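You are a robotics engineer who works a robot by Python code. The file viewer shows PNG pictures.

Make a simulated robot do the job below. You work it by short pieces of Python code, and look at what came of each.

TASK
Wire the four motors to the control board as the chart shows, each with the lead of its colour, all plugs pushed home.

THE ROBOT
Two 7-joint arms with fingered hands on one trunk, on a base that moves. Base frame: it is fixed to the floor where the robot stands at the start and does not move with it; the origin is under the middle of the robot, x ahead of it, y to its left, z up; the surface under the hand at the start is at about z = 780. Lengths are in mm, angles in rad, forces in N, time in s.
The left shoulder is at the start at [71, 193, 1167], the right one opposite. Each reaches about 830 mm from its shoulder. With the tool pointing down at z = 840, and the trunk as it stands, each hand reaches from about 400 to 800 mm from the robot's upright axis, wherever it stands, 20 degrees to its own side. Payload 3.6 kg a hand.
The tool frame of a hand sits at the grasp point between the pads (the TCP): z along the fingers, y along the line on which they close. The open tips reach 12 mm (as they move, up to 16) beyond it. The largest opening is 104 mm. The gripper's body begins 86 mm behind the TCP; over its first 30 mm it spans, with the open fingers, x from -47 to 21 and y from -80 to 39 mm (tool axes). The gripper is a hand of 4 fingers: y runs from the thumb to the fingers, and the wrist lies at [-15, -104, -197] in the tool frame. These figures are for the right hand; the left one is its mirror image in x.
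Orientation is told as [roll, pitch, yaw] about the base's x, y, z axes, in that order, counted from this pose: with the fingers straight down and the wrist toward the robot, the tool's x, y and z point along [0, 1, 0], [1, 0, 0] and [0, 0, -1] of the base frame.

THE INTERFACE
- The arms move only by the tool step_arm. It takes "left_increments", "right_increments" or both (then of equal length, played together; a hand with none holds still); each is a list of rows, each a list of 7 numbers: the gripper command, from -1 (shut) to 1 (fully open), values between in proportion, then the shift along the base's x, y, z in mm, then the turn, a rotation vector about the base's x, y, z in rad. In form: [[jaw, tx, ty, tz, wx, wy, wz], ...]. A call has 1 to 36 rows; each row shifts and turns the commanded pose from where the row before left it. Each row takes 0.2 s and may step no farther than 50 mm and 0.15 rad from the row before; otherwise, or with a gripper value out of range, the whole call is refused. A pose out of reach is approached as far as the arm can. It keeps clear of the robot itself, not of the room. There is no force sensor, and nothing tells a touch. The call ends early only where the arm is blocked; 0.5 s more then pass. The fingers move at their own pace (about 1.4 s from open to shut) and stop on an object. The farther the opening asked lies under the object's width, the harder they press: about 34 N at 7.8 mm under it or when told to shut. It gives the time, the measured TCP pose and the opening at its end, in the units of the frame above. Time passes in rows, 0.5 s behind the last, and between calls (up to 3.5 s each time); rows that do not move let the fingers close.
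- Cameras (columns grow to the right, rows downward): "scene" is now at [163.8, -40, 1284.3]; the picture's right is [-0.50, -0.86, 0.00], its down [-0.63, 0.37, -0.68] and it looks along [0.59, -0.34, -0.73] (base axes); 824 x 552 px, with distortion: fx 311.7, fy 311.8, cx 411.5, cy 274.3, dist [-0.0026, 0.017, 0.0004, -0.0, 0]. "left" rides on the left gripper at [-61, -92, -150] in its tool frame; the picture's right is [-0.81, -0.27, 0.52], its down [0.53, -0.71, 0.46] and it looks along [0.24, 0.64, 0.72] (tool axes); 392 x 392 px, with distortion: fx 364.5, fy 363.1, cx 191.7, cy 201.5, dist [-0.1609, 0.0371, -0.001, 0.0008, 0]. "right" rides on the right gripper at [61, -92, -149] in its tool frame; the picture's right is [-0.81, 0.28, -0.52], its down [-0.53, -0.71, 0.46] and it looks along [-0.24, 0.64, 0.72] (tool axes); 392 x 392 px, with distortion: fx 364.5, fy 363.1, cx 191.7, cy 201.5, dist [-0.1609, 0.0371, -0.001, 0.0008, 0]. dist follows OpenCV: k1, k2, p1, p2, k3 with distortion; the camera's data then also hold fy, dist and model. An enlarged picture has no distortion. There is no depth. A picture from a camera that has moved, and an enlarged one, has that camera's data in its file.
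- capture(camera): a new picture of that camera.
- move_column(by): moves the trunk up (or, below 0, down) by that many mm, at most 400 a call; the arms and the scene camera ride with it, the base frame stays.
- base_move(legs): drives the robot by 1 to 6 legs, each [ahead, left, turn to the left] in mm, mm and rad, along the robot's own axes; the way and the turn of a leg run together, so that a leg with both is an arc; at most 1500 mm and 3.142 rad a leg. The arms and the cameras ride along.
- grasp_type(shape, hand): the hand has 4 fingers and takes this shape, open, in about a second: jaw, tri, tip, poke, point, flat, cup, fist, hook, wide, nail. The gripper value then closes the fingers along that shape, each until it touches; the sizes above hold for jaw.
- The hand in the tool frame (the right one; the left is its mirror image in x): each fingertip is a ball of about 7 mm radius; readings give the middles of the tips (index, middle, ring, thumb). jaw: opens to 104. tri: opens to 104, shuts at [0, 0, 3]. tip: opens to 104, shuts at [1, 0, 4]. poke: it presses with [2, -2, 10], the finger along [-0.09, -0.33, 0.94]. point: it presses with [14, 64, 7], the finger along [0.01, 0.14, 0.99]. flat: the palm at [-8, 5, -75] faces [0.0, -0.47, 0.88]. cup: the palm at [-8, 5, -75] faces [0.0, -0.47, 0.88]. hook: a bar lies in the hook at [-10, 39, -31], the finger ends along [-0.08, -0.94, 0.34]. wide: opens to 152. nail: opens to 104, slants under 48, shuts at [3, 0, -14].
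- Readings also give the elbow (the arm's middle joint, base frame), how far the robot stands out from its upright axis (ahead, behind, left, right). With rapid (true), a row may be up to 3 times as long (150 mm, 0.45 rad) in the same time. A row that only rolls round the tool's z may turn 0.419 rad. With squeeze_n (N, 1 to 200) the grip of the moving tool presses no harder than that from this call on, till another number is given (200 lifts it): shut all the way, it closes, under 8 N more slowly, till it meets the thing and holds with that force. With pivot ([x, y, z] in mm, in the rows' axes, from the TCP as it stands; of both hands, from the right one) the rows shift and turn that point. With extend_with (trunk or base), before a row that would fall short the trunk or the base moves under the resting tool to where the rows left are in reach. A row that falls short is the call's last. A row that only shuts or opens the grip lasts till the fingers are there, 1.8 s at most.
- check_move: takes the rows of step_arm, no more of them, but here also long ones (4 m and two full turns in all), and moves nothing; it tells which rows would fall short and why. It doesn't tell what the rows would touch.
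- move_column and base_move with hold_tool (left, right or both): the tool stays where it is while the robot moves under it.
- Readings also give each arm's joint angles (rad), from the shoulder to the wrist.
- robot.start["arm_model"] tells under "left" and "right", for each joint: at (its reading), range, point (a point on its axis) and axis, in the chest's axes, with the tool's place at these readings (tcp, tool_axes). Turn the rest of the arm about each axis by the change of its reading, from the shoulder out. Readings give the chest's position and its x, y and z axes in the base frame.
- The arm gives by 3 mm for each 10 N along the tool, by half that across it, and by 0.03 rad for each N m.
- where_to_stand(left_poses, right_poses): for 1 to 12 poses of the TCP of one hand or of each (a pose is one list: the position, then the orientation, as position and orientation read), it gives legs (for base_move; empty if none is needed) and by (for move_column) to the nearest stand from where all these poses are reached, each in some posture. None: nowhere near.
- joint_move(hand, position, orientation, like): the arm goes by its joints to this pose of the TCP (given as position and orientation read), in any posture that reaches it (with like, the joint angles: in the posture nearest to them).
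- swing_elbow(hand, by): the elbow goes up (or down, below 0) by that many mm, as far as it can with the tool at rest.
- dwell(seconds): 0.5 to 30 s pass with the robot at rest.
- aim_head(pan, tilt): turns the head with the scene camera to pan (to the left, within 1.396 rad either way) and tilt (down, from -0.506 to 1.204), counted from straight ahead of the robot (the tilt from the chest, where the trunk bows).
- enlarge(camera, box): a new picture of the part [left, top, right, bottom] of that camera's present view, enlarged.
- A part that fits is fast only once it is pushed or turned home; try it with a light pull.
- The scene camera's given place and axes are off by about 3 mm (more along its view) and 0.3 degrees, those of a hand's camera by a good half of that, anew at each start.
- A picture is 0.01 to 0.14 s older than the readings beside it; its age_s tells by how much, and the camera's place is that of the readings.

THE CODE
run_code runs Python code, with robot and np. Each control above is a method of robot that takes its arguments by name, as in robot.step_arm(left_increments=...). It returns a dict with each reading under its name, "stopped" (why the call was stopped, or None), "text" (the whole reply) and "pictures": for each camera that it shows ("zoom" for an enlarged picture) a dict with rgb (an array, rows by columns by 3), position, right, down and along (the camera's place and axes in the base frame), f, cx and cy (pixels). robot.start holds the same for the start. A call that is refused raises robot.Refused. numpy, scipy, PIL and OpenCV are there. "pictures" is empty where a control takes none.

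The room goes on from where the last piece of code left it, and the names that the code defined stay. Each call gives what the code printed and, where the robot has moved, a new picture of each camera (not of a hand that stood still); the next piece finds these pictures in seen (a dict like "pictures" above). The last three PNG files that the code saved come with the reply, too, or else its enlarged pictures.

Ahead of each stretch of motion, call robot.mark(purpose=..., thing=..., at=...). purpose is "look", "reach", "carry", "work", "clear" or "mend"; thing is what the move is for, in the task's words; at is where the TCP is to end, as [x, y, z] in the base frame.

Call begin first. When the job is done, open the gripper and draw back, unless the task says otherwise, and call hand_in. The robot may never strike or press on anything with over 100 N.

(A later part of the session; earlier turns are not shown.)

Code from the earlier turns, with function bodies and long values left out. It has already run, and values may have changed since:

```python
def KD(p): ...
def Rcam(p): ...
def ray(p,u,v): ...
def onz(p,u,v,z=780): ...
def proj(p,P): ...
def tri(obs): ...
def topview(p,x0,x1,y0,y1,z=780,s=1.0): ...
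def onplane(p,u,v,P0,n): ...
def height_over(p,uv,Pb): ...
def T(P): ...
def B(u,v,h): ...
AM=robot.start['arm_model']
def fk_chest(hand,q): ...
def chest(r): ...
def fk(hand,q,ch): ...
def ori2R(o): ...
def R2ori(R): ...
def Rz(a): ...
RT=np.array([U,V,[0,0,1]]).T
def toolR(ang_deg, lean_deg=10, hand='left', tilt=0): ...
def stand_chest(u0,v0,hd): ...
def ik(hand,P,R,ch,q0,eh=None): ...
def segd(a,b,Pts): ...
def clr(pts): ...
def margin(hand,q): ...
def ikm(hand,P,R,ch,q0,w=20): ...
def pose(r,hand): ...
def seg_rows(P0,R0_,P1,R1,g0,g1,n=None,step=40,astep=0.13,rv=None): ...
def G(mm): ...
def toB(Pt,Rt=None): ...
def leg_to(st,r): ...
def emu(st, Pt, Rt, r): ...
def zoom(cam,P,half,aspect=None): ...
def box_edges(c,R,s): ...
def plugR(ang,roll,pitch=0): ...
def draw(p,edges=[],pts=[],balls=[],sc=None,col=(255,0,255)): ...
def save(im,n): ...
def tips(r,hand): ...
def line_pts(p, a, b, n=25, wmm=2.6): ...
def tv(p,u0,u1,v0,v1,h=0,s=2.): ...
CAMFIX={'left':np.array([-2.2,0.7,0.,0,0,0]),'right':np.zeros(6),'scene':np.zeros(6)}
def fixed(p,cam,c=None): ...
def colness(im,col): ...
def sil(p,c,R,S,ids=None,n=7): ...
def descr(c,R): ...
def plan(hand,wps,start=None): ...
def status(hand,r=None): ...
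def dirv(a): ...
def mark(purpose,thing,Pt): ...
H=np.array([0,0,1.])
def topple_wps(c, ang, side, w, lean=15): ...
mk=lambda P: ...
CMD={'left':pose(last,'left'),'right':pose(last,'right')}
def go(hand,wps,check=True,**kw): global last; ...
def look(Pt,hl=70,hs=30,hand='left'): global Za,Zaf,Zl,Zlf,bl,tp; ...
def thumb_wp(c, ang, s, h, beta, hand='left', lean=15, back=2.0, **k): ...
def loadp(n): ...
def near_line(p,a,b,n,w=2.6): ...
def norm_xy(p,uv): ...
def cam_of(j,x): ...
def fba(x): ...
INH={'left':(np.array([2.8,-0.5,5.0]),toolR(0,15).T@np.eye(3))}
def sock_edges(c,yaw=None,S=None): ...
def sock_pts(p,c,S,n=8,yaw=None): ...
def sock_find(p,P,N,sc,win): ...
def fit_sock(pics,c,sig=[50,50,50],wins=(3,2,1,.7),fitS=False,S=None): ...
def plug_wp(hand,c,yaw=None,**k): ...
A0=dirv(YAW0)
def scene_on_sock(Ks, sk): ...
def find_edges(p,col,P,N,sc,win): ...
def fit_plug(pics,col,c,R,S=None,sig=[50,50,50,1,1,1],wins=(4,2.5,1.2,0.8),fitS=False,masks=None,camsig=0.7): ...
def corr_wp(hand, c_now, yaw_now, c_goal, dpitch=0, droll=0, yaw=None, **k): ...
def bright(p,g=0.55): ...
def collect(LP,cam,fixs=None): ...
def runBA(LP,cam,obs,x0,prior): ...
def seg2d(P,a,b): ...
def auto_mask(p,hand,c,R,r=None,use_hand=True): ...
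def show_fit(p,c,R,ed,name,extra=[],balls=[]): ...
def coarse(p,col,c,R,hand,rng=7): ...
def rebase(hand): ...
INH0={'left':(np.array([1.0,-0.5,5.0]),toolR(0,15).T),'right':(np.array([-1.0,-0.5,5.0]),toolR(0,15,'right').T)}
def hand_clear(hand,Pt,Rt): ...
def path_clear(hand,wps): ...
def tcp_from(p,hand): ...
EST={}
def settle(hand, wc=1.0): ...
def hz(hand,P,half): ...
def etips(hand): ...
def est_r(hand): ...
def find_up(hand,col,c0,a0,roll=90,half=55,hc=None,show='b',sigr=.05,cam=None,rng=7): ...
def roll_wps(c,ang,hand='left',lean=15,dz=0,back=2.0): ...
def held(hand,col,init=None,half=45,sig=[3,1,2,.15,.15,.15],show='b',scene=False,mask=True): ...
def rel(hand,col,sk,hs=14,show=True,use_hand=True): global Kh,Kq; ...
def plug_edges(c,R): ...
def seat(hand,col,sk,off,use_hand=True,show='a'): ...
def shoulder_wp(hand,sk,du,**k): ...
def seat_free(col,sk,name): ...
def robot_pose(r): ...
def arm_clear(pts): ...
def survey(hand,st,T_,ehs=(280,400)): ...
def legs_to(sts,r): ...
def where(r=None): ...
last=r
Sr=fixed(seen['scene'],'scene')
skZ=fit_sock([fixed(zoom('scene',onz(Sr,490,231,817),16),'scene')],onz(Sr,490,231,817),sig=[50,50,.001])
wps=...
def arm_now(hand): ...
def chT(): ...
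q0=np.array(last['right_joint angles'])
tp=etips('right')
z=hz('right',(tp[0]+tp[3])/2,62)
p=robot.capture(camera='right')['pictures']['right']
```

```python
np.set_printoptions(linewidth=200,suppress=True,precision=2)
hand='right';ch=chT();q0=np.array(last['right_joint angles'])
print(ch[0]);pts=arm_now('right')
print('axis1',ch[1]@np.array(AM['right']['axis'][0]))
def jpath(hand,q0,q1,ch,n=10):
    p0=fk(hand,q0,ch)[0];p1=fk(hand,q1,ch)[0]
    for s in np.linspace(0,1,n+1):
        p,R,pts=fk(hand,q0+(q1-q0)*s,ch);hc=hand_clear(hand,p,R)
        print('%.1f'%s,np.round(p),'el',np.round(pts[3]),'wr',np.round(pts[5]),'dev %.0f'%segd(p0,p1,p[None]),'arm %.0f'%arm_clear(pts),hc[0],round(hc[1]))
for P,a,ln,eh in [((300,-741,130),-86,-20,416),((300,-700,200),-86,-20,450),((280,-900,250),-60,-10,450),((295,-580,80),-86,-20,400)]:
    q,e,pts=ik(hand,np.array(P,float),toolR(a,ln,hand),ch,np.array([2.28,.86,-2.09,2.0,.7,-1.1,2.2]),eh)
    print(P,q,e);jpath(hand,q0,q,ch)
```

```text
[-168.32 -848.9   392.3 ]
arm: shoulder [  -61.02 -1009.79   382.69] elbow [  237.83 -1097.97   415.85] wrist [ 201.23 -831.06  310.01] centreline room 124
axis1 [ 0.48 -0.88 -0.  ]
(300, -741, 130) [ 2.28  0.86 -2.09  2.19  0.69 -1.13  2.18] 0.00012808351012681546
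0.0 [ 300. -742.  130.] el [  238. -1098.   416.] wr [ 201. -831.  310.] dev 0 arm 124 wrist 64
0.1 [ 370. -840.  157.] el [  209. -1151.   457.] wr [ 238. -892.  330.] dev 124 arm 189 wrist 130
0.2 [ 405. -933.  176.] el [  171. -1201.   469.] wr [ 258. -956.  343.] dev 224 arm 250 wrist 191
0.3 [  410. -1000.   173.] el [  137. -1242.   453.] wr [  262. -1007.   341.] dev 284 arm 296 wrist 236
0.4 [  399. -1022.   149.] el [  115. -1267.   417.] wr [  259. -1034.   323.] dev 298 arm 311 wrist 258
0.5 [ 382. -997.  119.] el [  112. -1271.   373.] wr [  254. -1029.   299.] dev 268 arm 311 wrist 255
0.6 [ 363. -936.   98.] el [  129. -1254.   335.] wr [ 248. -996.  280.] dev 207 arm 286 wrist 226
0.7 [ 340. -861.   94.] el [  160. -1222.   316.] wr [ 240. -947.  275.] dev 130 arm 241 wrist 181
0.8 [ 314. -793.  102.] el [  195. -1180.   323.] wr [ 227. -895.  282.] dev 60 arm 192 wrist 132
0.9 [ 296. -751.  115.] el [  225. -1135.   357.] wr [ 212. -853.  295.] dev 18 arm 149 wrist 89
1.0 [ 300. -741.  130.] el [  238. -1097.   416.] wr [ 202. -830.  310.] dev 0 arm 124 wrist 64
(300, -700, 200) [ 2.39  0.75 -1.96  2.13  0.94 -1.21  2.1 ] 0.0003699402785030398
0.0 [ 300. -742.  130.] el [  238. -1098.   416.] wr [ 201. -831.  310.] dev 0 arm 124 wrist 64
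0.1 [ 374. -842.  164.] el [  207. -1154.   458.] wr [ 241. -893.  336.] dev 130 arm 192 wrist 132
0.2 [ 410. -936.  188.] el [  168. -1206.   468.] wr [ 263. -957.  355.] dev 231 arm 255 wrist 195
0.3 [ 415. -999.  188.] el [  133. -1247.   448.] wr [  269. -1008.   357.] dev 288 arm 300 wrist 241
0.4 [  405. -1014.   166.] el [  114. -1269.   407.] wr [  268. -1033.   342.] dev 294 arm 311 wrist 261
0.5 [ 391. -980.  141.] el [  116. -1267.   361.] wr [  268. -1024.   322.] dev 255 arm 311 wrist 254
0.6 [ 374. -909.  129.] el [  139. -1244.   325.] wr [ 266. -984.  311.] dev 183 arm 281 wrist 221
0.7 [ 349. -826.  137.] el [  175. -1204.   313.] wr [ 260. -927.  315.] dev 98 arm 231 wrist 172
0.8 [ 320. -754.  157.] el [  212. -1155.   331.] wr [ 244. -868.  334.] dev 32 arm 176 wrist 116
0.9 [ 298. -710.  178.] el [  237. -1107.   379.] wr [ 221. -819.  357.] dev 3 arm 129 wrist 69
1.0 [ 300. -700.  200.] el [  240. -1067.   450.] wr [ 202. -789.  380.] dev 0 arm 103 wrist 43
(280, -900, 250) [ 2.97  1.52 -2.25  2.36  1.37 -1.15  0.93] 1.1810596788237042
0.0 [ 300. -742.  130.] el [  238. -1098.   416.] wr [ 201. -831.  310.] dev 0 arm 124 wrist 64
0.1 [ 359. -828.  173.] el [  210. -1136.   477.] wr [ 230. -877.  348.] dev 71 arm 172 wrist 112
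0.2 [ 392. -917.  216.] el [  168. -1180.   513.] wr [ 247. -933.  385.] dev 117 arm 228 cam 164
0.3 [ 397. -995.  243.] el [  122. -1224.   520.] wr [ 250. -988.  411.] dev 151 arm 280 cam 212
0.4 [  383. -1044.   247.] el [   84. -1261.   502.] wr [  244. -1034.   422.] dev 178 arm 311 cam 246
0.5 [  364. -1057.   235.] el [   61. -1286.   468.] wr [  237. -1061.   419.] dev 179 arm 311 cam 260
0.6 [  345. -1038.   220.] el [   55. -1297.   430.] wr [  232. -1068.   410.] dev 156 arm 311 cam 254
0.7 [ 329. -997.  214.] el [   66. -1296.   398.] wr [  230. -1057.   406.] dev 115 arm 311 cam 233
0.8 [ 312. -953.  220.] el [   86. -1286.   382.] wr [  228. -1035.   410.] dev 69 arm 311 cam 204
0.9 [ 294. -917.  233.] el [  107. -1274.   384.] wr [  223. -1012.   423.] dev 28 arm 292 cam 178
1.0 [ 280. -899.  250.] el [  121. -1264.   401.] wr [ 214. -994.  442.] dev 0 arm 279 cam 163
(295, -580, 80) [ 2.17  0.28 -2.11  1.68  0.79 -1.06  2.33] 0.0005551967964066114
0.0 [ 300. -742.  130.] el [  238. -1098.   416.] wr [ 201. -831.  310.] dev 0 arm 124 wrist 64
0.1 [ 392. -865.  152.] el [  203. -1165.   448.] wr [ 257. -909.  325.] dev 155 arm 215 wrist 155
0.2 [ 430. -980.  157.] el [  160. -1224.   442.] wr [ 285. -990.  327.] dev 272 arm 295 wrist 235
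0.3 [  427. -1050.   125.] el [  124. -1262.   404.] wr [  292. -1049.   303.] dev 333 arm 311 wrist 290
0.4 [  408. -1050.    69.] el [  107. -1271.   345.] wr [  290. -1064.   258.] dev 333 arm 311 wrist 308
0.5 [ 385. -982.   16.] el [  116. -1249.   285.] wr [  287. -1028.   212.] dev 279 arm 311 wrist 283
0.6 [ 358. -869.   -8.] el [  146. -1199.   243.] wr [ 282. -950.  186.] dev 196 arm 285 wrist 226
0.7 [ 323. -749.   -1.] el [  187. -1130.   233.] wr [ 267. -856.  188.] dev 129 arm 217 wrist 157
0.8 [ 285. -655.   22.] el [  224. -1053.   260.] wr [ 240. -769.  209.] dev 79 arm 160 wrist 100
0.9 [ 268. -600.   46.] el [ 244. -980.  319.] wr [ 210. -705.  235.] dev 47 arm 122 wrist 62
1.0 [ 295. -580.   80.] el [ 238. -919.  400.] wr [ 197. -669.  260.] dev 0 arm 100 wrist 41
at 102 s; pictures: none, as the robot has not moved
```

```python
CARD=np.array([[390+160*s,v,260*s] for s in np.linspace(0,1,14) for v in np.arange(-1310,-880,20)])
def jscore(hand,q0,q1,ch,n=12):
    p0=fk(hand,q0,ch)[0];p1=fk(hand,q1,ch)[0];dev=0;sink=0;cl=1e9;cc=1e9;L=0;pp=p0
    for s in np.linspace(0,1,n+1)[1:]:
        p,R,pts=fk(hand,q0+(q1-q0)*s,ch);dev=max(dev,segd(p0,p1,p[None]));sink=max(sink,min(p0[2],p1[2])-p[2])
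        cl=min(cl,hand_clear(hand,p,R)[1]);cc=min(cc,np.linalg.norm(CARD-p,axis=1).min());L+=np.linalg.norm(p-pp);pp=p
    return dev,sink,cl,cc,L
res=[]
lo,hi=np.array(AM['right']['range']).T
for u in (260,300,340):
  for v in (-780,-820,-860):
    for h in (160,220):
      for a in (-86,-60):
        for eh in (330,380,430,480):
            q,e,pts=ik(hand,np.array([u,v,h],float),toolR(a,-20,hand),ch,np.array([2.28,.86,-2.09,2.0,.7,-1.1,2.2]),eh)
            if e>.5 or min((q-lo).min(),(hi-q).min())<.12: continue
            res.append(((u,v,h,a,eh),q,jscore(hand,q0,q,ch)))
res.sort(key=lambda r:r[2][0])
for r in res[:25]: print(r[0],r[1],np.round(r[2]))
```

```text
(260, -860, 160, -60, 330) [ 0.76  1.41 -0.37  2.39  1.07 -0.97  1.05] [115.   0.  90. 118. 341.]
(300, -860, 220, -60, 330) [ 1.1   1.35 -0.44  2.25  1.29 -1.14  0.9 ] [127.   0.  94. 113. 395.]
(300, -860, 160, -60, 330) [ 1.03  1.38 -0.61  2.24  1.15 -0.94  0.93] [127.   0.  95. 104. 390.]
(340, -860, 220, -60, 330) [ 1.28  1.31 -0.62  2.09  1.33 -1.12  0.79] [143.   0.  99. 100. 444.]
(340, -860, 160, -60, 330) [ 1.26  1.34 -0.81  2.08  1.23 -0.92  0.81] [145.   0. 100.  91. 444.]
(340, -860, 220, -86, 330) [ 1.39  1.27 -0.75  2.26  0.97 -1.36  1.44] [152.   0.  97. 102. 468.]
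(340, -860, 160, -86, 330) [ 1.39  1.31 -0.97  2.25  0.82 -1.18  1.53] [158.   0.  99.  92. 477.]
(300, -860, 220, -60, 380) [ 1.94  1.46 -1.37  2.25  1.34 -0.96  0.95] [162.   0.  99. 107. 473.]
(340, -860, 220, -60, 380) [ 1.98  1.4  -1.42  2.09  1.4  -0.94  0.83] [168.   0. 103.  98. 502.]
(340, -860, 220, -86, 380) [ 2.    1.36 -1.43  2.26  1.01 -1.21  1.54] [171.   0. 101. 100. 511.]
(340, -860, 160, -60, 380) [ 2.1   1.4  -1.75  2.08  1.27 -0.74  0.89] [179.   0. 106.  90. 524.]
(300, -860, 160, -60, 380) [ 2.13  1.45 -1.79  2.24  1.16 -0.77  1.03] [180.   0. 103.  98. 510.]
(260, -820, 220, -60, 330) [ 1.39  1.28 -0.75  2.37  1.17 -1.2   1.13] [182.   0.  95. 114. 450.]
(340, -860, 160, -86, 380) [ 2.1   1.35 -1.76  2.25  0.83 -1.05  1.67] [185.   0. 105.  90. 537.]
(300, -820, 220, -60, 330) [ 1.45  1.25 -0.8   2.22  1.21 -1.17  1.01] [185.   0.  99. 105. 475.]
(340, -860, 220, -86, 430) [ 2.71  1.31 -2.22  2.26  1.04 -1.05  1.65] [186.   0. 109.  97. 559.]
(260, -820, 160, -60, 330) [ 1.38  1.32 -0.99  2.36  0.98 -1.02  1.19] [187.   0.  97. 106. 458.]
(260, -860, 160, -60, 380) [ 2.19  1.5  -1.87  2.39  1.05 -0.81  1.16] [188.   0. 100. 106. 510.]
(300, -820, 160, -60, 330) [ 1.45  1.29 -1.03  2.21  1.07 -0.97  1.06] [189.   0. 100.  96. 482.]
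(340, -860, 220, -60, 430) [ 2.83  1.34 -2.37  2.09  1.47 -0.76  0.86] [190.   0. 113.  95. 569.]
(340, -860, 160, -86, 430) [ 2.68  1.26 -2.42  2.25  0.82 -0.91  1.82] [190.   0. 112.  88. 568.]
(340, -820, 220, -60, 330) [ 1.52  1.21 -0.86  2.07  1.26 -1.14  0.89] [194.   0. 103.  93. 512.]
(340, -820, 160, -60, 330) [ 1.52  1.25 -1.08  2.06  1.15 -0.94  0.93] [197.   0. 104.  84. 516.]
(260, -820, 220, -60, 380) [ 2.    1.36 -1.42  2.37  1.19 -1.04  1.21] [199.   0.  99. 111. 493.]
(300, -820, 220, -60, 380) [ 2.01  1.33 -1.44  2.22  1.26 -0.99  1.08] [200.   0. 103. 103. 511.]
at 102 s; pictures: none, as the robot has not moved
```

```python
Pt=np.array([335,-855,210.]);Rt=toolR(-86,-20,'right')
q,e,pts=ik('right',Pt,Rt,ch,np.array([2.0,1.36,-1.43,2.26,1.01,-1.21,1.54]),372);print(q,e,np.round(jscore('right',q0,q,ch)))
mark('mend','arm posture for the yellow lead',Pt)
try:
    r=robot.joint_move(hand='right',position=[float(x) for x in toB(Pt)],orientation=[float(x) for x in R2ori(RT@Rt)],like=[float(x) for x in q])
    last=r;CMD['right']=pose(last,'right');status('right');arm_now('right');print(r['text'][:300])
except robot.Refused as ex: print('refused',ex)
```

```text
[ 1.9   1.34 -1.36  2.28  0.97 -1.22  1.57] 8.30150604555799e-05 [173.   0. 101. 100. 506.]
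t=107.1 right TCP [335.36, -855.84, 210.3] ang -85.8 lean -20.1 tilt -0.2 w 20.2 el [  167.66 -1221.76   369.1 ] q [1.784, 1.339, -1.26, 2.278, 0.948, -1.222, 1.557] stop None
arm: shoulder [  -62.2  -1009.06   388.37] elbow [  165.15 -1223.91   369.91] wrist [ 235.57 -943.87  389.81] centreline room 232
time_s: 107.1
left_position: [60.6, -207.1, 1060.1]
left_orientation: [-0.001, 0.006, 1.166]
left_grip_width: 25.2
left_shape: tip
left_fingertips: [[-0.3, 19.9, 2.8], [8.8, -3.0, -46.4], [25.0, -6.9, -55.2], [0.0, -21.1, 3.0]]
left_joint angles: [2.532, 2.421, -1.293, 2.416, 1.356, -1.719, 0.593]
l
at 107 s; pictures: scene, right
```

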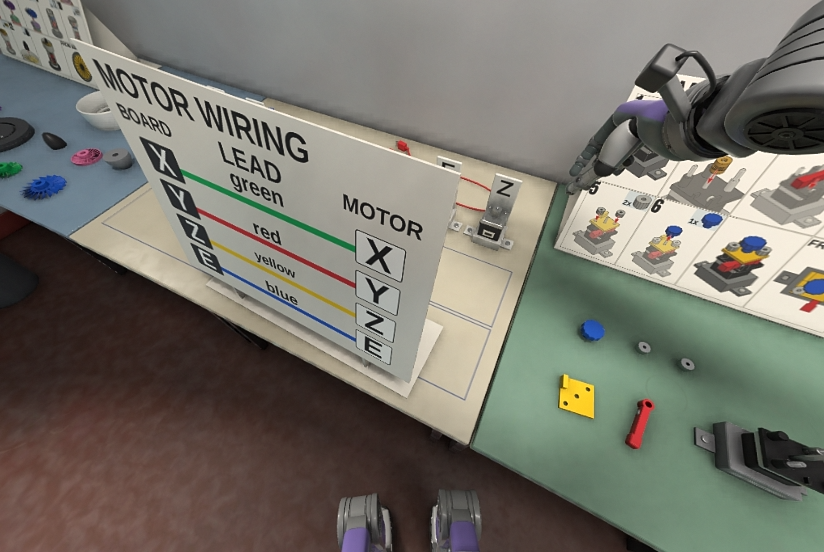

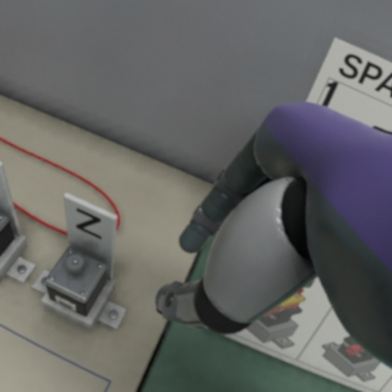

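```python
Rt=toolR(-86,-20,'right')
wps=[dict(p=[305,-740,150],R=Rt),dict(p=[296,-640,105],R=Rt,g=G(26))]
path_clear('right',wps)
mark('reach','yellow lead plug',[295,-546,16])
go('right',wps);arm_now('right');settle('right')
```

```text
rows 7 least room to chart ('wrist', np.float64(38.37461554210627)) row 6
t=109.0 right TCP [296.53, -639.3, 102.7] ang -86.0 lean -19.7 tilt 0.1 w 25.2 el [  235.6  -1014.97   287.5 ] q [1.695, 0.581, -1.454, 1.904, 0.552, -1.41, 1.899] stop None
   meas-cmd [0.53, 0.7, -2.3] [-0.35, 0.09, 0.03]
arm: shoulder [  -61.02 -1009.37   384.86] elbow [  236.95 -1014.95   288.05] wrist [ 198.62 -728.1   283.43] centreline room 99
   est [296.4, -639.4, 103.79] est-cmd [0.4, 0.6, -1.21] cam-read [0.1, 0.4, 1.0]
at 109 s; pictures: scene, right
```

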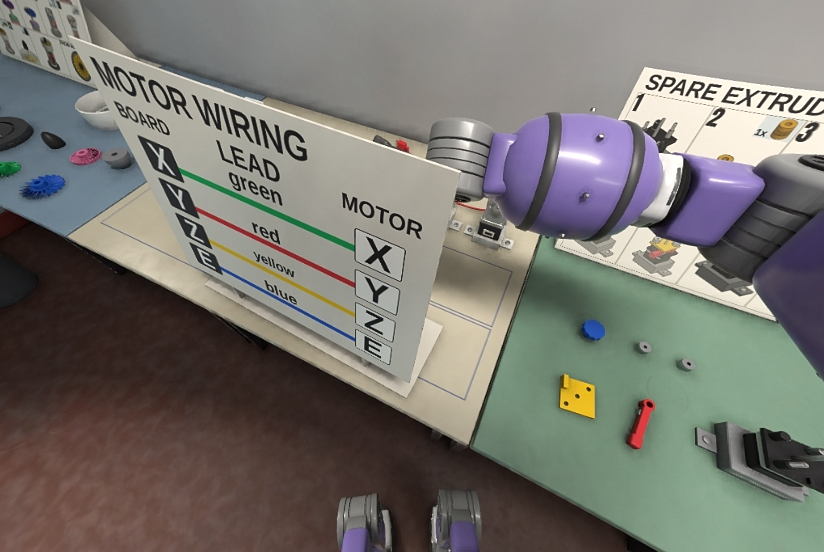

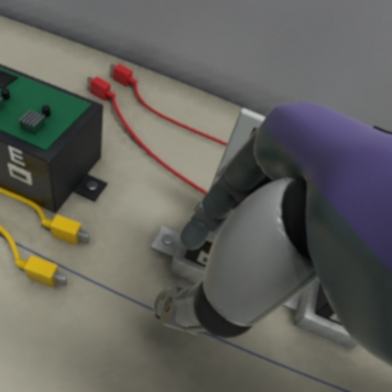

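```python
CAMFIX['right']=np.array([0.3,2.1,0,0,0,0.])
cN,aN=find_up('right','yellow',[295,-546,0],-86,half=35,rng=12,show='a')
cF,aF=find_up('right','yellow',[335,-542,0],-86,half=35,rng=12,show='b')
tp=etips('right');z=hz('right',(tp[0]+tp[3])/2,60)
save(draw(dict(z,rgb=bright(z,.7)),balls=[(tp[0],7),(tp[3],7.5)]),'c')
KY0=hz('right',toB([315,-545,9]),60)
```

```text
plug right T=[ 295.93 -543.51    9.8 ] yaw -84.6 pitch -1.2 roll 88.2 29 0.118 [0.06 0.1 ]
plug right T=[ 335.83 -539.74    9.8 ] yaw -84.9 pitch -0.5 roll 88.1 29 0.132 [0.06 0.09]
at 109 s; pictures: a.png, b.png, c.png
```

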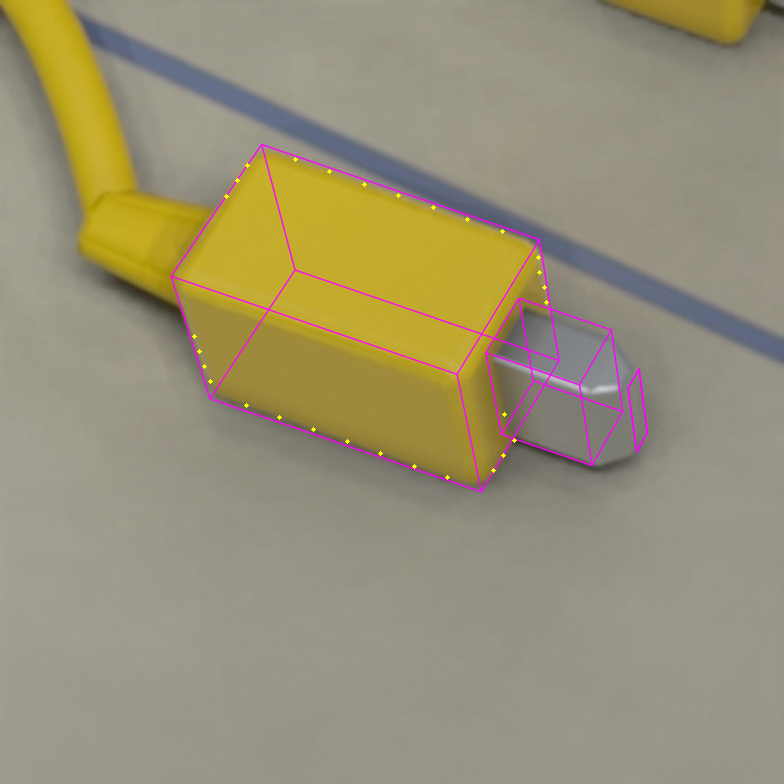

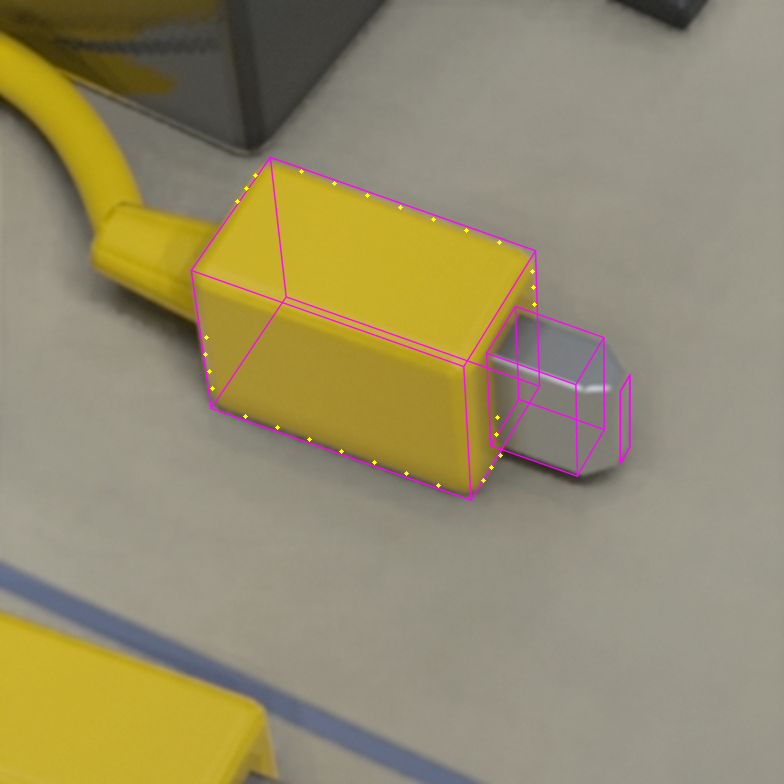

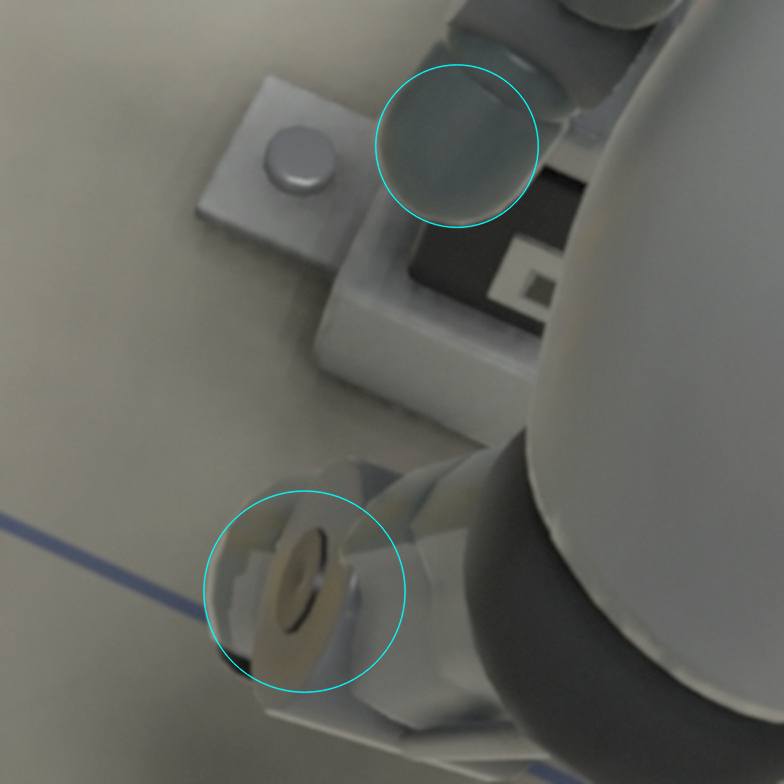

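```python
def tp_wp(hand,c,ang,lean,h=12.5,back=0.5,tilt=0,**k):
    # fingertip middles at height h on both flat sides of a plug that stands on edge
    R=toolR(ang,lean,hand,tilt);return dict(p=np.array(c)*[1,1,0]-dirv(ang)*back+h*H-R@np.array([0,0,3.3]),R=R,**k)
w=tp_wp('right',cN,-85,-20)
wps=[dict(w,p=w['p']+[0,-10,45]),dict(w,p=w['p']+[0,0,14],n=1),dict(w,n=2)]
path_clear('right',wps)
mark('reach','yellow lead plug',w['p'])
go('right',wps);arm_now('right');settle('right')
c_,a_=find_up('right','yellow',cN,-85,half=55,rng=4,show='a');print(T(etips('right'))[[0,3]])
```

```text
rows 6 least room to chart ('wrist', np.float64(41.674780718640875)) row 0
t=110.6 right TCP [295.11, -544.09, 16.1] ang -85.1 lean -20.1 tilt 0.3 w 25.2 el [ 204.45 -917.1   247.9 ] q [1.609, 0.25, -1.536, 1.419, 0.436, -1.204, 1.908] stop None
   meas-cmd [-0.88, 0.04, 0.5] [0.02, 0.35, -0.0]
arm: shoulder [  -61.67 -1008.63   384.09] elbow [ 206.16 -919.    248.39] wrist [ 198.99 -634.49  195.63] centreline room 117
   est [295.34, -544.24, 15.9] est-cmd [-0.64, -0.1, 0.3] cam-read [-0.2, -0.4, -0.1]
plug right T=[ 294.85 -543.86    9.8 ] yaw -85.1 pitch -0.8 roll 88.1 18 0.124 [0.1  0.11]
[[ 315.27 -540.36   12.9 ]
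 [ 273.37 -544.42   12.44]]
at 111 s; pictures: scene, right, a.png
```

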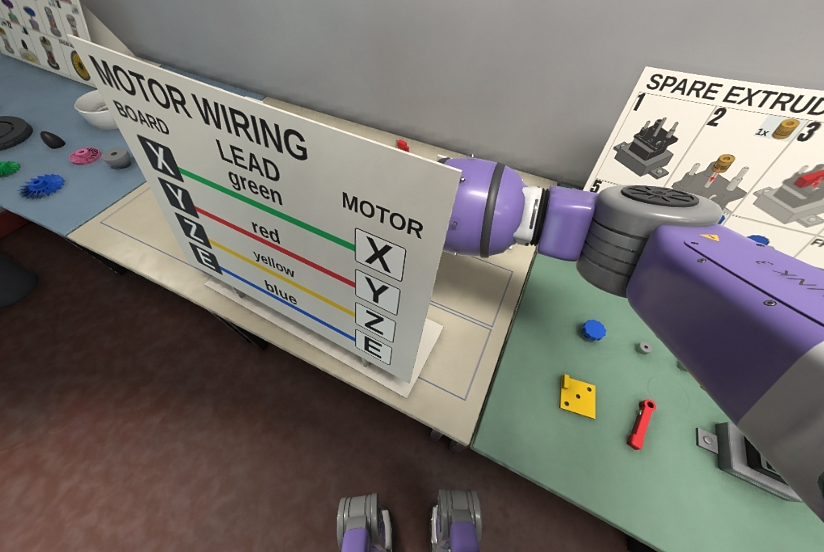

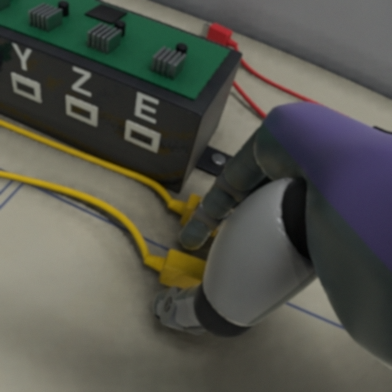

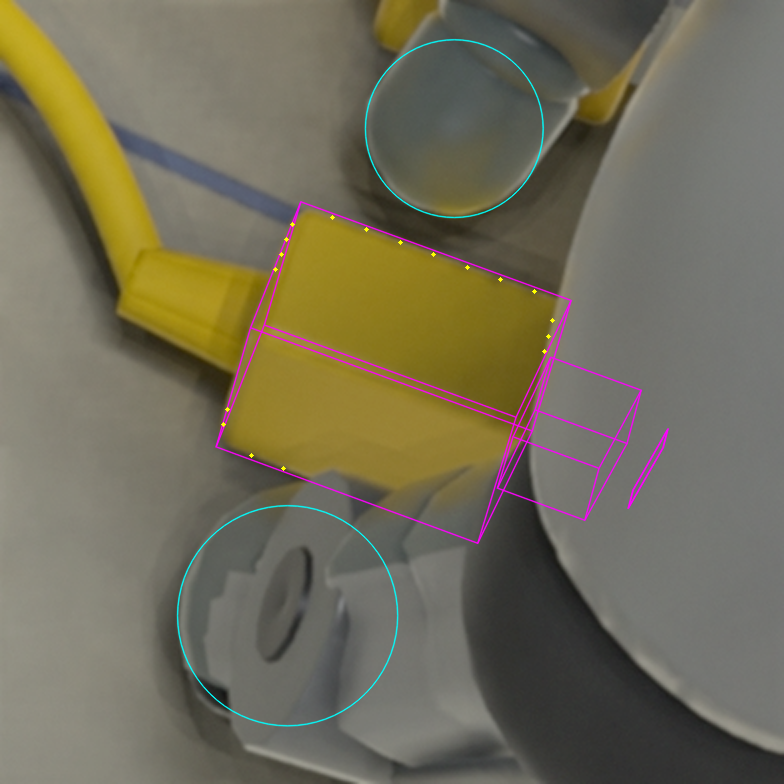

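```python
def chain(hand,wps,eh=None,ch=None,q=None):
    ch=chT() if ch is None else ch;q=np.array(last[hand+'_joint angles']) if q is None else q
    for w in wps:
        q,e,pts=ik(hand,np.array(w['p'],float),w['R'],ch,q,eh);hc=hand_clear(hand,np.array(w['p'],float),w['R'])
        print(np.round(w['p']),'e %.1f'%e,q,'el',np.round(pts[3]),'wr',np.round(pts[5]),'arm %.0f'%arm_clear(pts),hc[0],round(hc[1]))
    return q
INH['right']=INH0['right']
for cz,az in [((245,-760,0),-10),((250,-740,0),-25)]:
    cz=np.array(cz,float)
    L=[tp_wp('right',[275,-650,0],-55,-20,h=40),tp_wp('right',cz,az,-20),thumb_wp(cz,az,3.3,47,25,'right')]+roll_wps(cz,az,'right')[1::4]+[plug_wp('right',skZ-A0*26),plug_wp('right',skZ-A0*8)]
    chain('right',L);print()
```

```text
[ 275. -651.   43.] e 0.0 [ 1.71  0.72 -1.64  1.84  0.67 -0.82  1.45] el [  235. -1058.   295.] wr [ 237. -777.  223.] arm 154 cam 87
[ 246. -760.   16.] e 0.0 [ 1.41  0.94 -1.29  1.72  1.67 -0.79 -0.27] el [  199. -1136.   265.] wr [ 308. -877.  196.] arm 260 cam 152
[ 244. -747.   43.] e 0.0 [ 1.67  0.66 -1.48  1.93  0.94 -1.4   0.26] el [  234. -1040.   284.] wr [ 206. -753.  263.] arm 113 cam 38
[ 244. -747.   19.] e 0.0 [ 1.63  0.65 -1.51  1.9   0.9  -1.36  0.26] el [  230. -1039.   274.] wr [ 206. -753.  239.] arm 119 cam 44
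[ 241. -764.   16.] e 0.0 [ 1.59  0.75 -1.5   1.99  0.84 -1.29  0.28] el [  225. -1071.   273.] wr [ 201. -785.  235.] arm 119 cam 47
[ 241. -768.    6.] e 0.0 [ 1.39  0.98 -1.44  2.14  0.52 -0.88  0.41] el [  192. -1147.   263.] wr [ 187. -865.  200.] arm 157 cam 83
[ 639. -680.  822.] e 326.1 [ 2.75  0.21 -1.09  0.19  1.48 -0.98 -1.04] el [ 160. -932.  592.] wr [ 365. -862.  784.] arm 266 palm 713
[ 657. -681.  822.] e 338.9 [ 2.74  0.21 -1.09  0.19  1.47 -0.95 -1.05] el [ 164. -932.  588.] wr [ 372. -862.  776.] arm 265 palm 725

[ 275. -651.   43.] e 0.0 [ 1.71  0.72 -1.64  1.84  0.67 -0.82  1.45] el [  235. -1058.   295.] wr [ 237. -777.  223.] arm 154 cam 87
[ 251. -740.   16.] e 0.0 [ 1.63  0.96 -1.62  1.82  1.4  -0.53  0.28] el [  213. -1132.   298.] wr [ 280. -869.  196.] arm 233 cam 123
[ 253. -727.   43.] e 0.0 [ 1.94  0.55 -1.81  1.82  1.07 -1.27  0.62] el [ 249. -999.  343.] wr [ 215. -723.  263.] arm 120 cam 45
[ 253. -727.   19.] e 0.0 [ 1.9   0.54 -1.83  1.78  1.03 -1.24  0.62] el [ 247. -996.  330.] wr [ 215. -723.  239.] arm 126 cam 51
[ 246. -743.   16.] e 0.0 [ 1.88  0.62 -1.84  1.91  0.92 -1.21  0.7 ] el [  246. -1023.   327.] wr [ 201. -753.  235.] arm 115 cam 42
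[ 244. -747.    6.] e 0.0 [ 1.69  0.83 -1.8   2.12  0.37 -1.04  0.95] el [  226. -1093.   294.] wr [ 167. -826.  200.] arm 116 cam 38
[ 639. -680.  822.] e 326.1 [ 2.7   0.13 -0.04  0.19  0.46 -1.07 -1.11] el [ 160. -932.  592.] wr [ 365. -862.  784.] arm 266 palm 713
[ 657. -681.  822.] e 338.9 [ 2.69  0.14 -0.07  0.19  0.5  -1.03 -1.12] el [ 164. -932.  588.] wr [ 372. -862.  776.] arm 265 palm 725
at 111 s; pictures: none, as the robot has not moved
```

```python
SKZ=T(skZ);print(SKZ)
chain('right',[plug_wp('right',SKZ-A0*26),plug_wp('right',SKZ-A0*8)])
cz=np.array([258,-765,0.]);az=-12
mark('carry','yellow lead plug',cz+16*H)
wps=[dict(g=G(7),n=2),dict(n=2),dict(d=[0,-2,10],n=1),tp_wp('right',[288,-580,0],-78,-20,h=38,n=2),tp_wp('right',[272,-670,0],-50,-20,h=40)]
path_clear('right',wps)
go('right',wps,squeeze_n=15);arm_now('right');settle('right');print(last['right_fingertips'])
save(bright(hz('right',EST['right'][0],70),.7),'a')
```

```text
[ 351.58 -764.88   37.  ]
[ 323. -764.   42.] e 0.0 [ 2.4   0.73 -2.57  1.87  0.59 -0.19  0.8 ] el [  241. -1067.   441.] wr [ 286. -868.  236.] arm 228 cam 155
[ 341. -764.   42.] e 0.0 [ 2.39  0.72 -2.57  1.8   0.8  -0.14  0.6 ] el [  242. -1064.   440.] wr [ 304. -868.  236.] arm 243 cam 170
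rows 11 least room to chart ('wrist', np.float64(54.819272934886314)) row 4
t=113.9 right TCP [271.78, -668.93, 44.8] ang -49.8 lean -19.8 tilt -0.2 w 13.8 el [  231.06 -1076.76   300.  ] q [1.71, 0.789, -1.644, 1.871, 0.735, -0.747, 1.309] stop None
   meas-cmd [-0.62, 1.55, 1.7] [-0.02, -0.24, 0.12]
arm: shoulder [  -61.44 -1006.4    386.29] elbow [  231.91 -1075.79   300.74] wrist [ 243.3  -796.51  225.57] centreline room 164
   est [271.77, -669.65, 44.33] est-cmd [-0.63, 0.83, 1.23] cam-read [-0.7, -0.6, 0.3]
[[0.7, 10.6, 2.9], [-8.0, -3.1, -58.5], [-25.3, -3.8, -66.0], [1.0, -11.7, 2.3]]
at 114 s; pictures: scene, right, a.png
```

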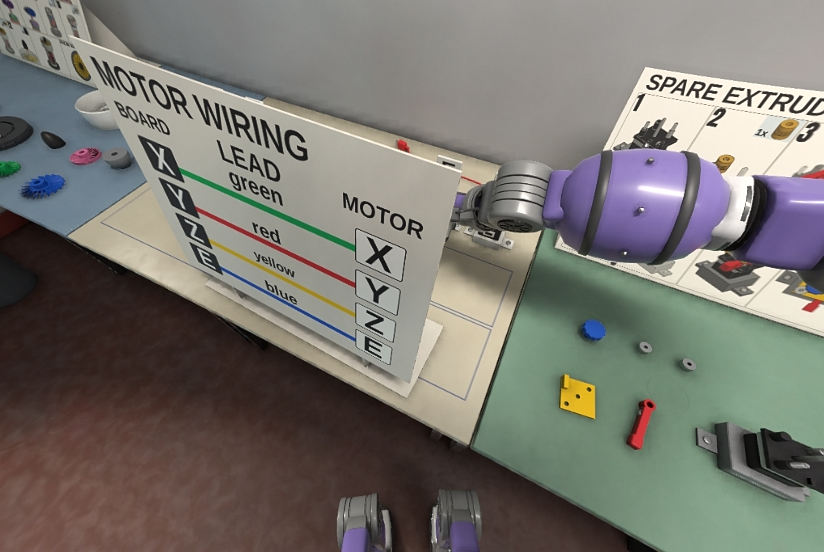

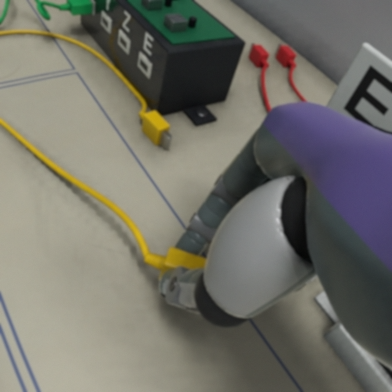

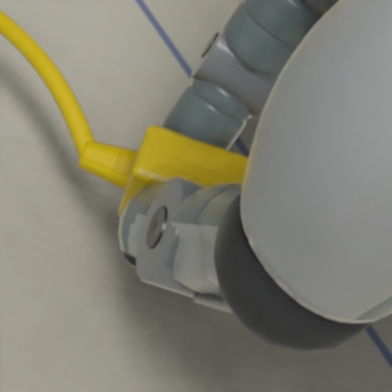

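```python
Rw=toolR(-85,-20,'right');INT=(Rw.T@(np.array([294.85,-543.86,9.8])-np.array([295.34,-544.24,15.9])),Rw.T@plugR(-85,90))
print(INT)
ci,Ri=held('right','yellow',INT,half=45,show='a')
cF,aF=find_up('right','yellow',[335,-541,0],-88,half=35,rng=14,show='b')
```

```text
(array([-1.69, -0.46,  5.88]), array([[-0.94,  0.34,  0.  ],
       [-0.  ,  0.  , -1.  ],
       [-0.34, -0.94, -0.  ]]))
held T=[ 272.16 -668.5    38.21] yaw -48.8 pitch -0.4 roll 88.8 in tool [-1.49  1.02  5.97] n 17 rms 0.137 sd [0.87 0.71 1.68] [3.59 4.43 1.43]
tips [0.7, 10.6, 2.9] [1.0, -11.7, 2.3] [41.87 42.49]
plug right T=[ 333.75 -540.06    9.8 ] yaw -85.6 pitch -0.5 roll 87.7 27 0.150 [0.09 0.14]
at 114 s; pictures: a.png, b.png
```

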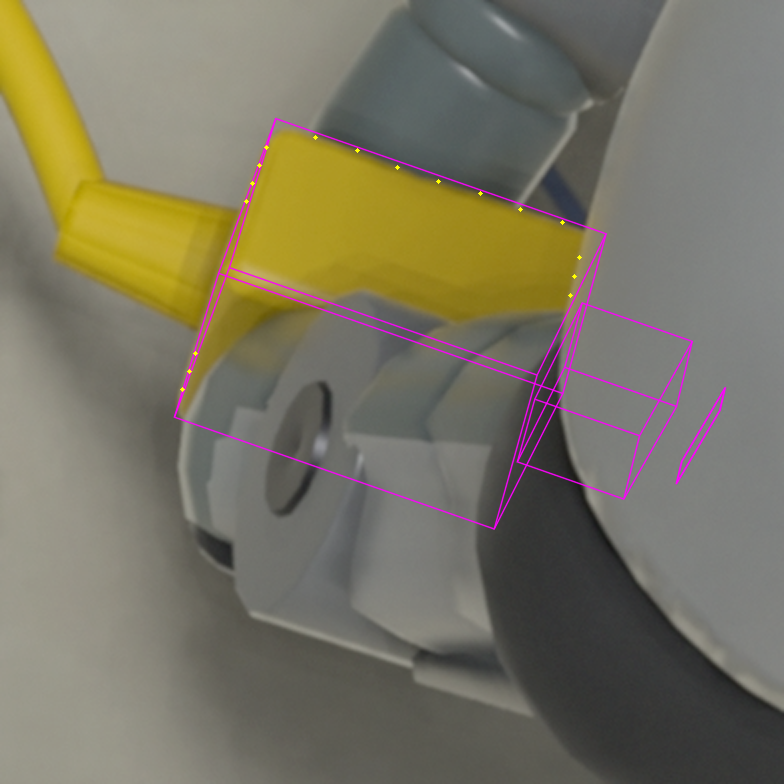

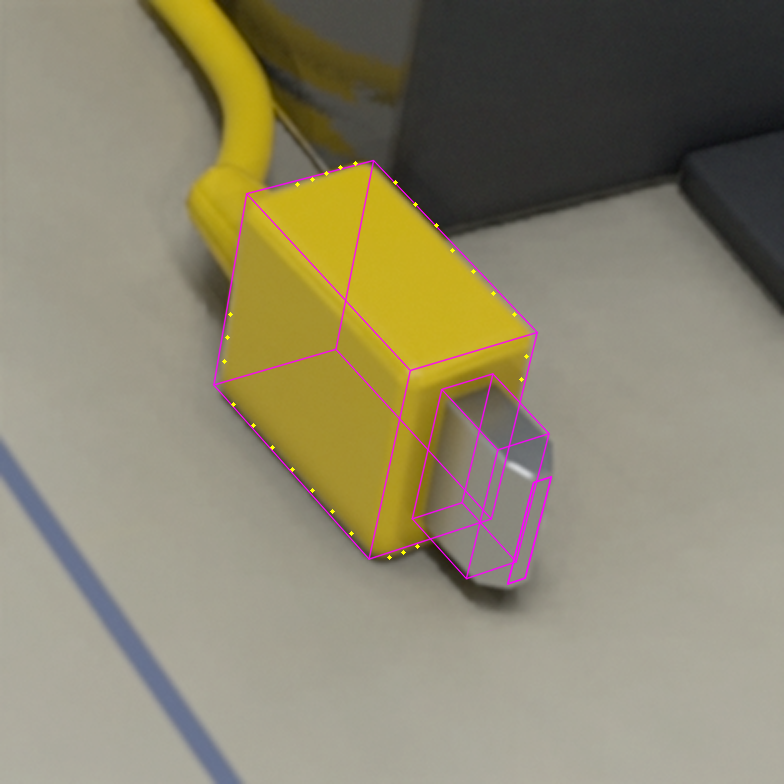

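```python
wps=[tp_wp('right',cz,az,-20,h=28),tp_wp('right',cz,az,-20,h=15,n=1),tp_wp('right',cz,az,-20,h=12.3,n=1),dict(n=1),dict(g=G(21),n=2),dict(n=1),tp_wp('right',cz,az,-18,h=34,n=1),thumb_wp(cz,az,3.3,47,25,'right',g=G(17))]
path_clear('right',wps)
go('right',wps);arm_now('right');settle('right');print(last['right_fingertips'])
save(bright(hz('right',toB(cz+9*H),70),.7),'a')
```

```text
rows 19 least room to chart ('cam', np.float64(51.11690969176004)) row 18
t=118.7 right TCP [258.51, -752.5, 42.3] ang -5.9 lean 13.8 tilt 25.2 w 16.4 el [  252.51 -1014.48   382.3 ] q [2.105, 0.606, -2.035, 1.894, 1.127, -1.058, 0.461] stop None
   meas-cmd [0.56, -0.72, -0.44] [-0.25, -0.17, -0.42]
arm: shoulder [  -62.47 -1007.41   386.65] elbow [  250.76 -1015.27   384.82] wrist [ 219.26 -754.94  262.28] centreline room 126
   est [258.95, -751.98, 42.39] est-cmd [1.0, -0.19, -0.35] cam-read [1.9, 0.9, -0.2]
[[0.1, 16.0, 4.0], [-8.6, -2.3, -47.1], [-25.0, -7.2, -55.8], [-0.7, -16.1, 3.4]]
at 119 s; pictures: scene, right, a.png
```

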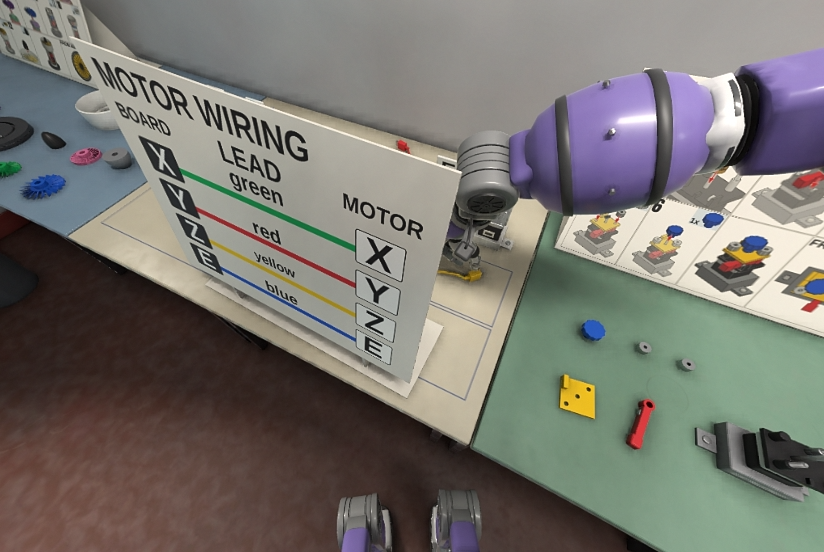

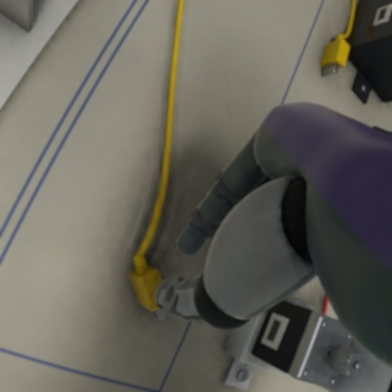

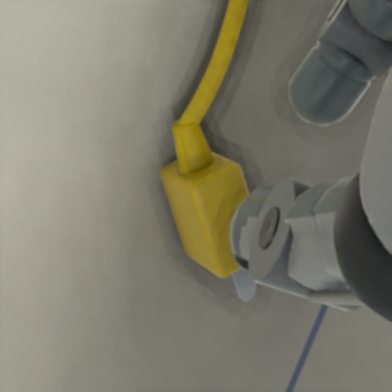

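```python
z=hz('right',toB(cz+9*H),70)
print(T(onz(z,195,215,790)),T(onz(z,186,125,790)),T(onz(z,246,297,790)))
c0=T(onz(z,208,215,790))
cN,aN=find_up('right','yellow',c0,-65,half=45,rng=6,show='a')
s=fixed(zoom('scene',toB(cN+9*H),20),'scene');save(bright(s,.7),'b')
cF,aF=find_up('right','yellow',[335,-541,0],-88,half=35,rng=14,show='c')
```

```text
[ 258.77 -772.62   10.  ] [ 247.88 -756.42   10.  ] [ 278.82 -784.57   10.  ]
plug right T=[ 261.82 -770.41    9.8 ] yaw -44.8 pitch 0.3 roll 89.9 23 0.071 [0.12 0.07]
plug right T=[ 333.05 -539.49    9.8 ] yaw -87.0 pitch 2.1 roll 89.6 28 0.199 [0.11 0.13]
at 119 s; pictures: a.png, b.png, c.png
```

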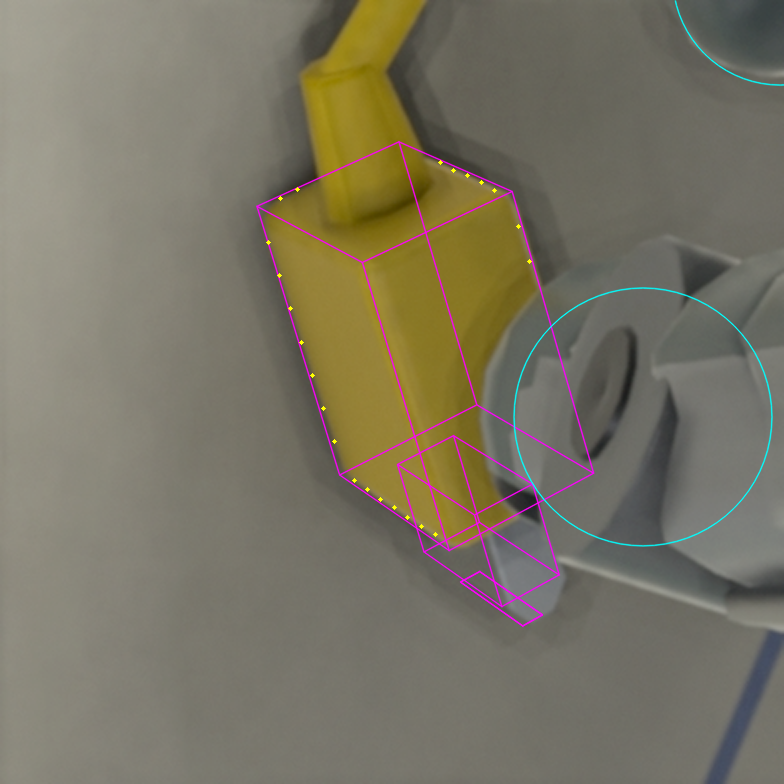

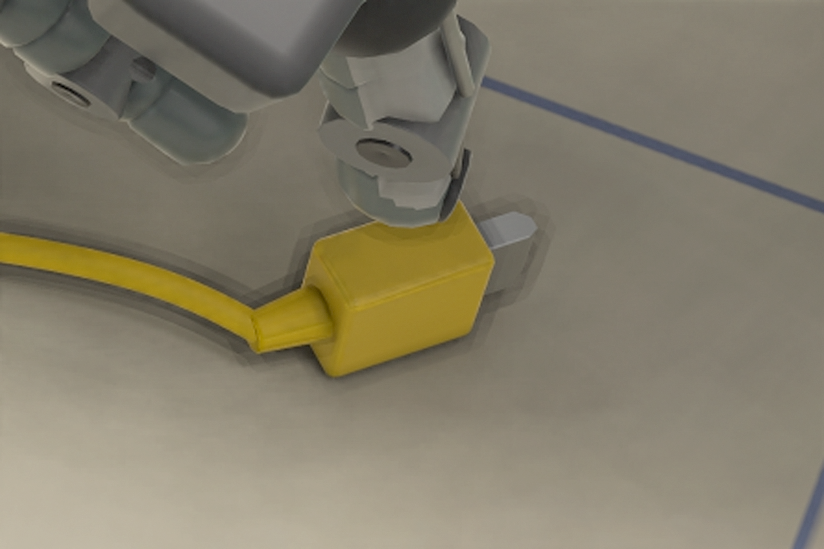

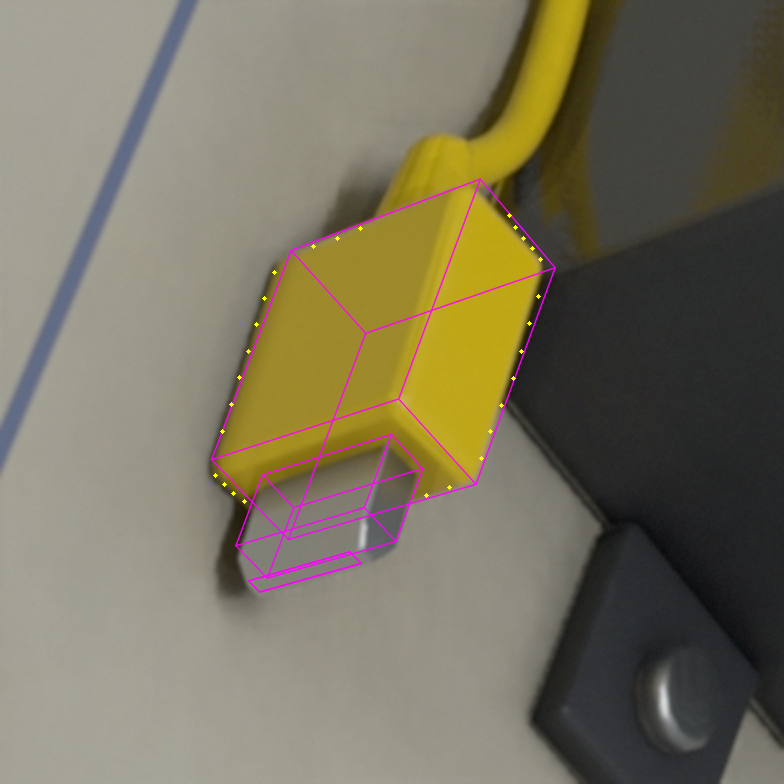

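```python
cS,aS=find_up('right','yellow',cN,aN,half=14,rng=9,show='a',cam='scene')
cN2,aN2=find_up('right','yellow',cN,-40,half=45,rng=2,show='b')
print(T(etips('right'))[[0,3]])
L=[thumb_wp(cN,-42,3.3,47,25,'right')]+roll_wps(cN,-42,'right')[1::2]
chain('right',L)
```

```text
plug scene T=[ 260.99 -770.81    9.8 ] yaw -44.0 pitch 1.0 roll 88.5 29 0.130 [0.11 0.07]
plug right T=[ 261.82 -770.41    9.8 ] yaw -44.7 pitch 0.2 roll 89.9 22 0.062 [0.12 0.07]
[[ 262.61 -739.63   32.1 ]
 [ 257.08 -767.84   46.41]]
[ 268. -759.   43.] e 0.0 [ 2.08  0.58 -2.    1.82  1.15 -1.21  0.9 ] el [  251. -1008.   380.] wr [ 233. -744.  263.] arm 138 cam 70
[ 268. -759.   19.] e 0.0 [ 2.04  0.57 -2.02  1.78  1.11 -1.18  0.91] el [  250. -1003.   366.] wr [ 233. -744.  239.] arm 144 cam 76
[ 261. -767.   19.] e 0.0 [ 2.04  0.59 -2.02  1.83  1.09 -1.18  0.94] el [  250. -1010.   367.] wr [ 226. -752.  239.] arm 138 cam 69
[ 257. -772.   16.] e 0.0 [ 2.03  0.63 -2.03  1.91  0.97 -1.17  1.03] el [  250. -1024.   364.] wr [ 211. -768.  235.] arm 126 cam 59
[ 254. -774.   12.] e 0.0 [ 1.94  0.74 -2.04  2.09  0.57 -1.18  1.26] el [  243. -1060.   344.] wr [ 174. -809.  218.] arm 109 cam 39
[ 254. -775.    6.] e 0.0 [ 1.88  0.78 -2.05  2.14  0.35 -1.2   1.36] el [  238. -1074.   329.] wr [ 157. -828.  200.] arm 111 cam 36
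at 119 s; pictures: a.png, b.png
```

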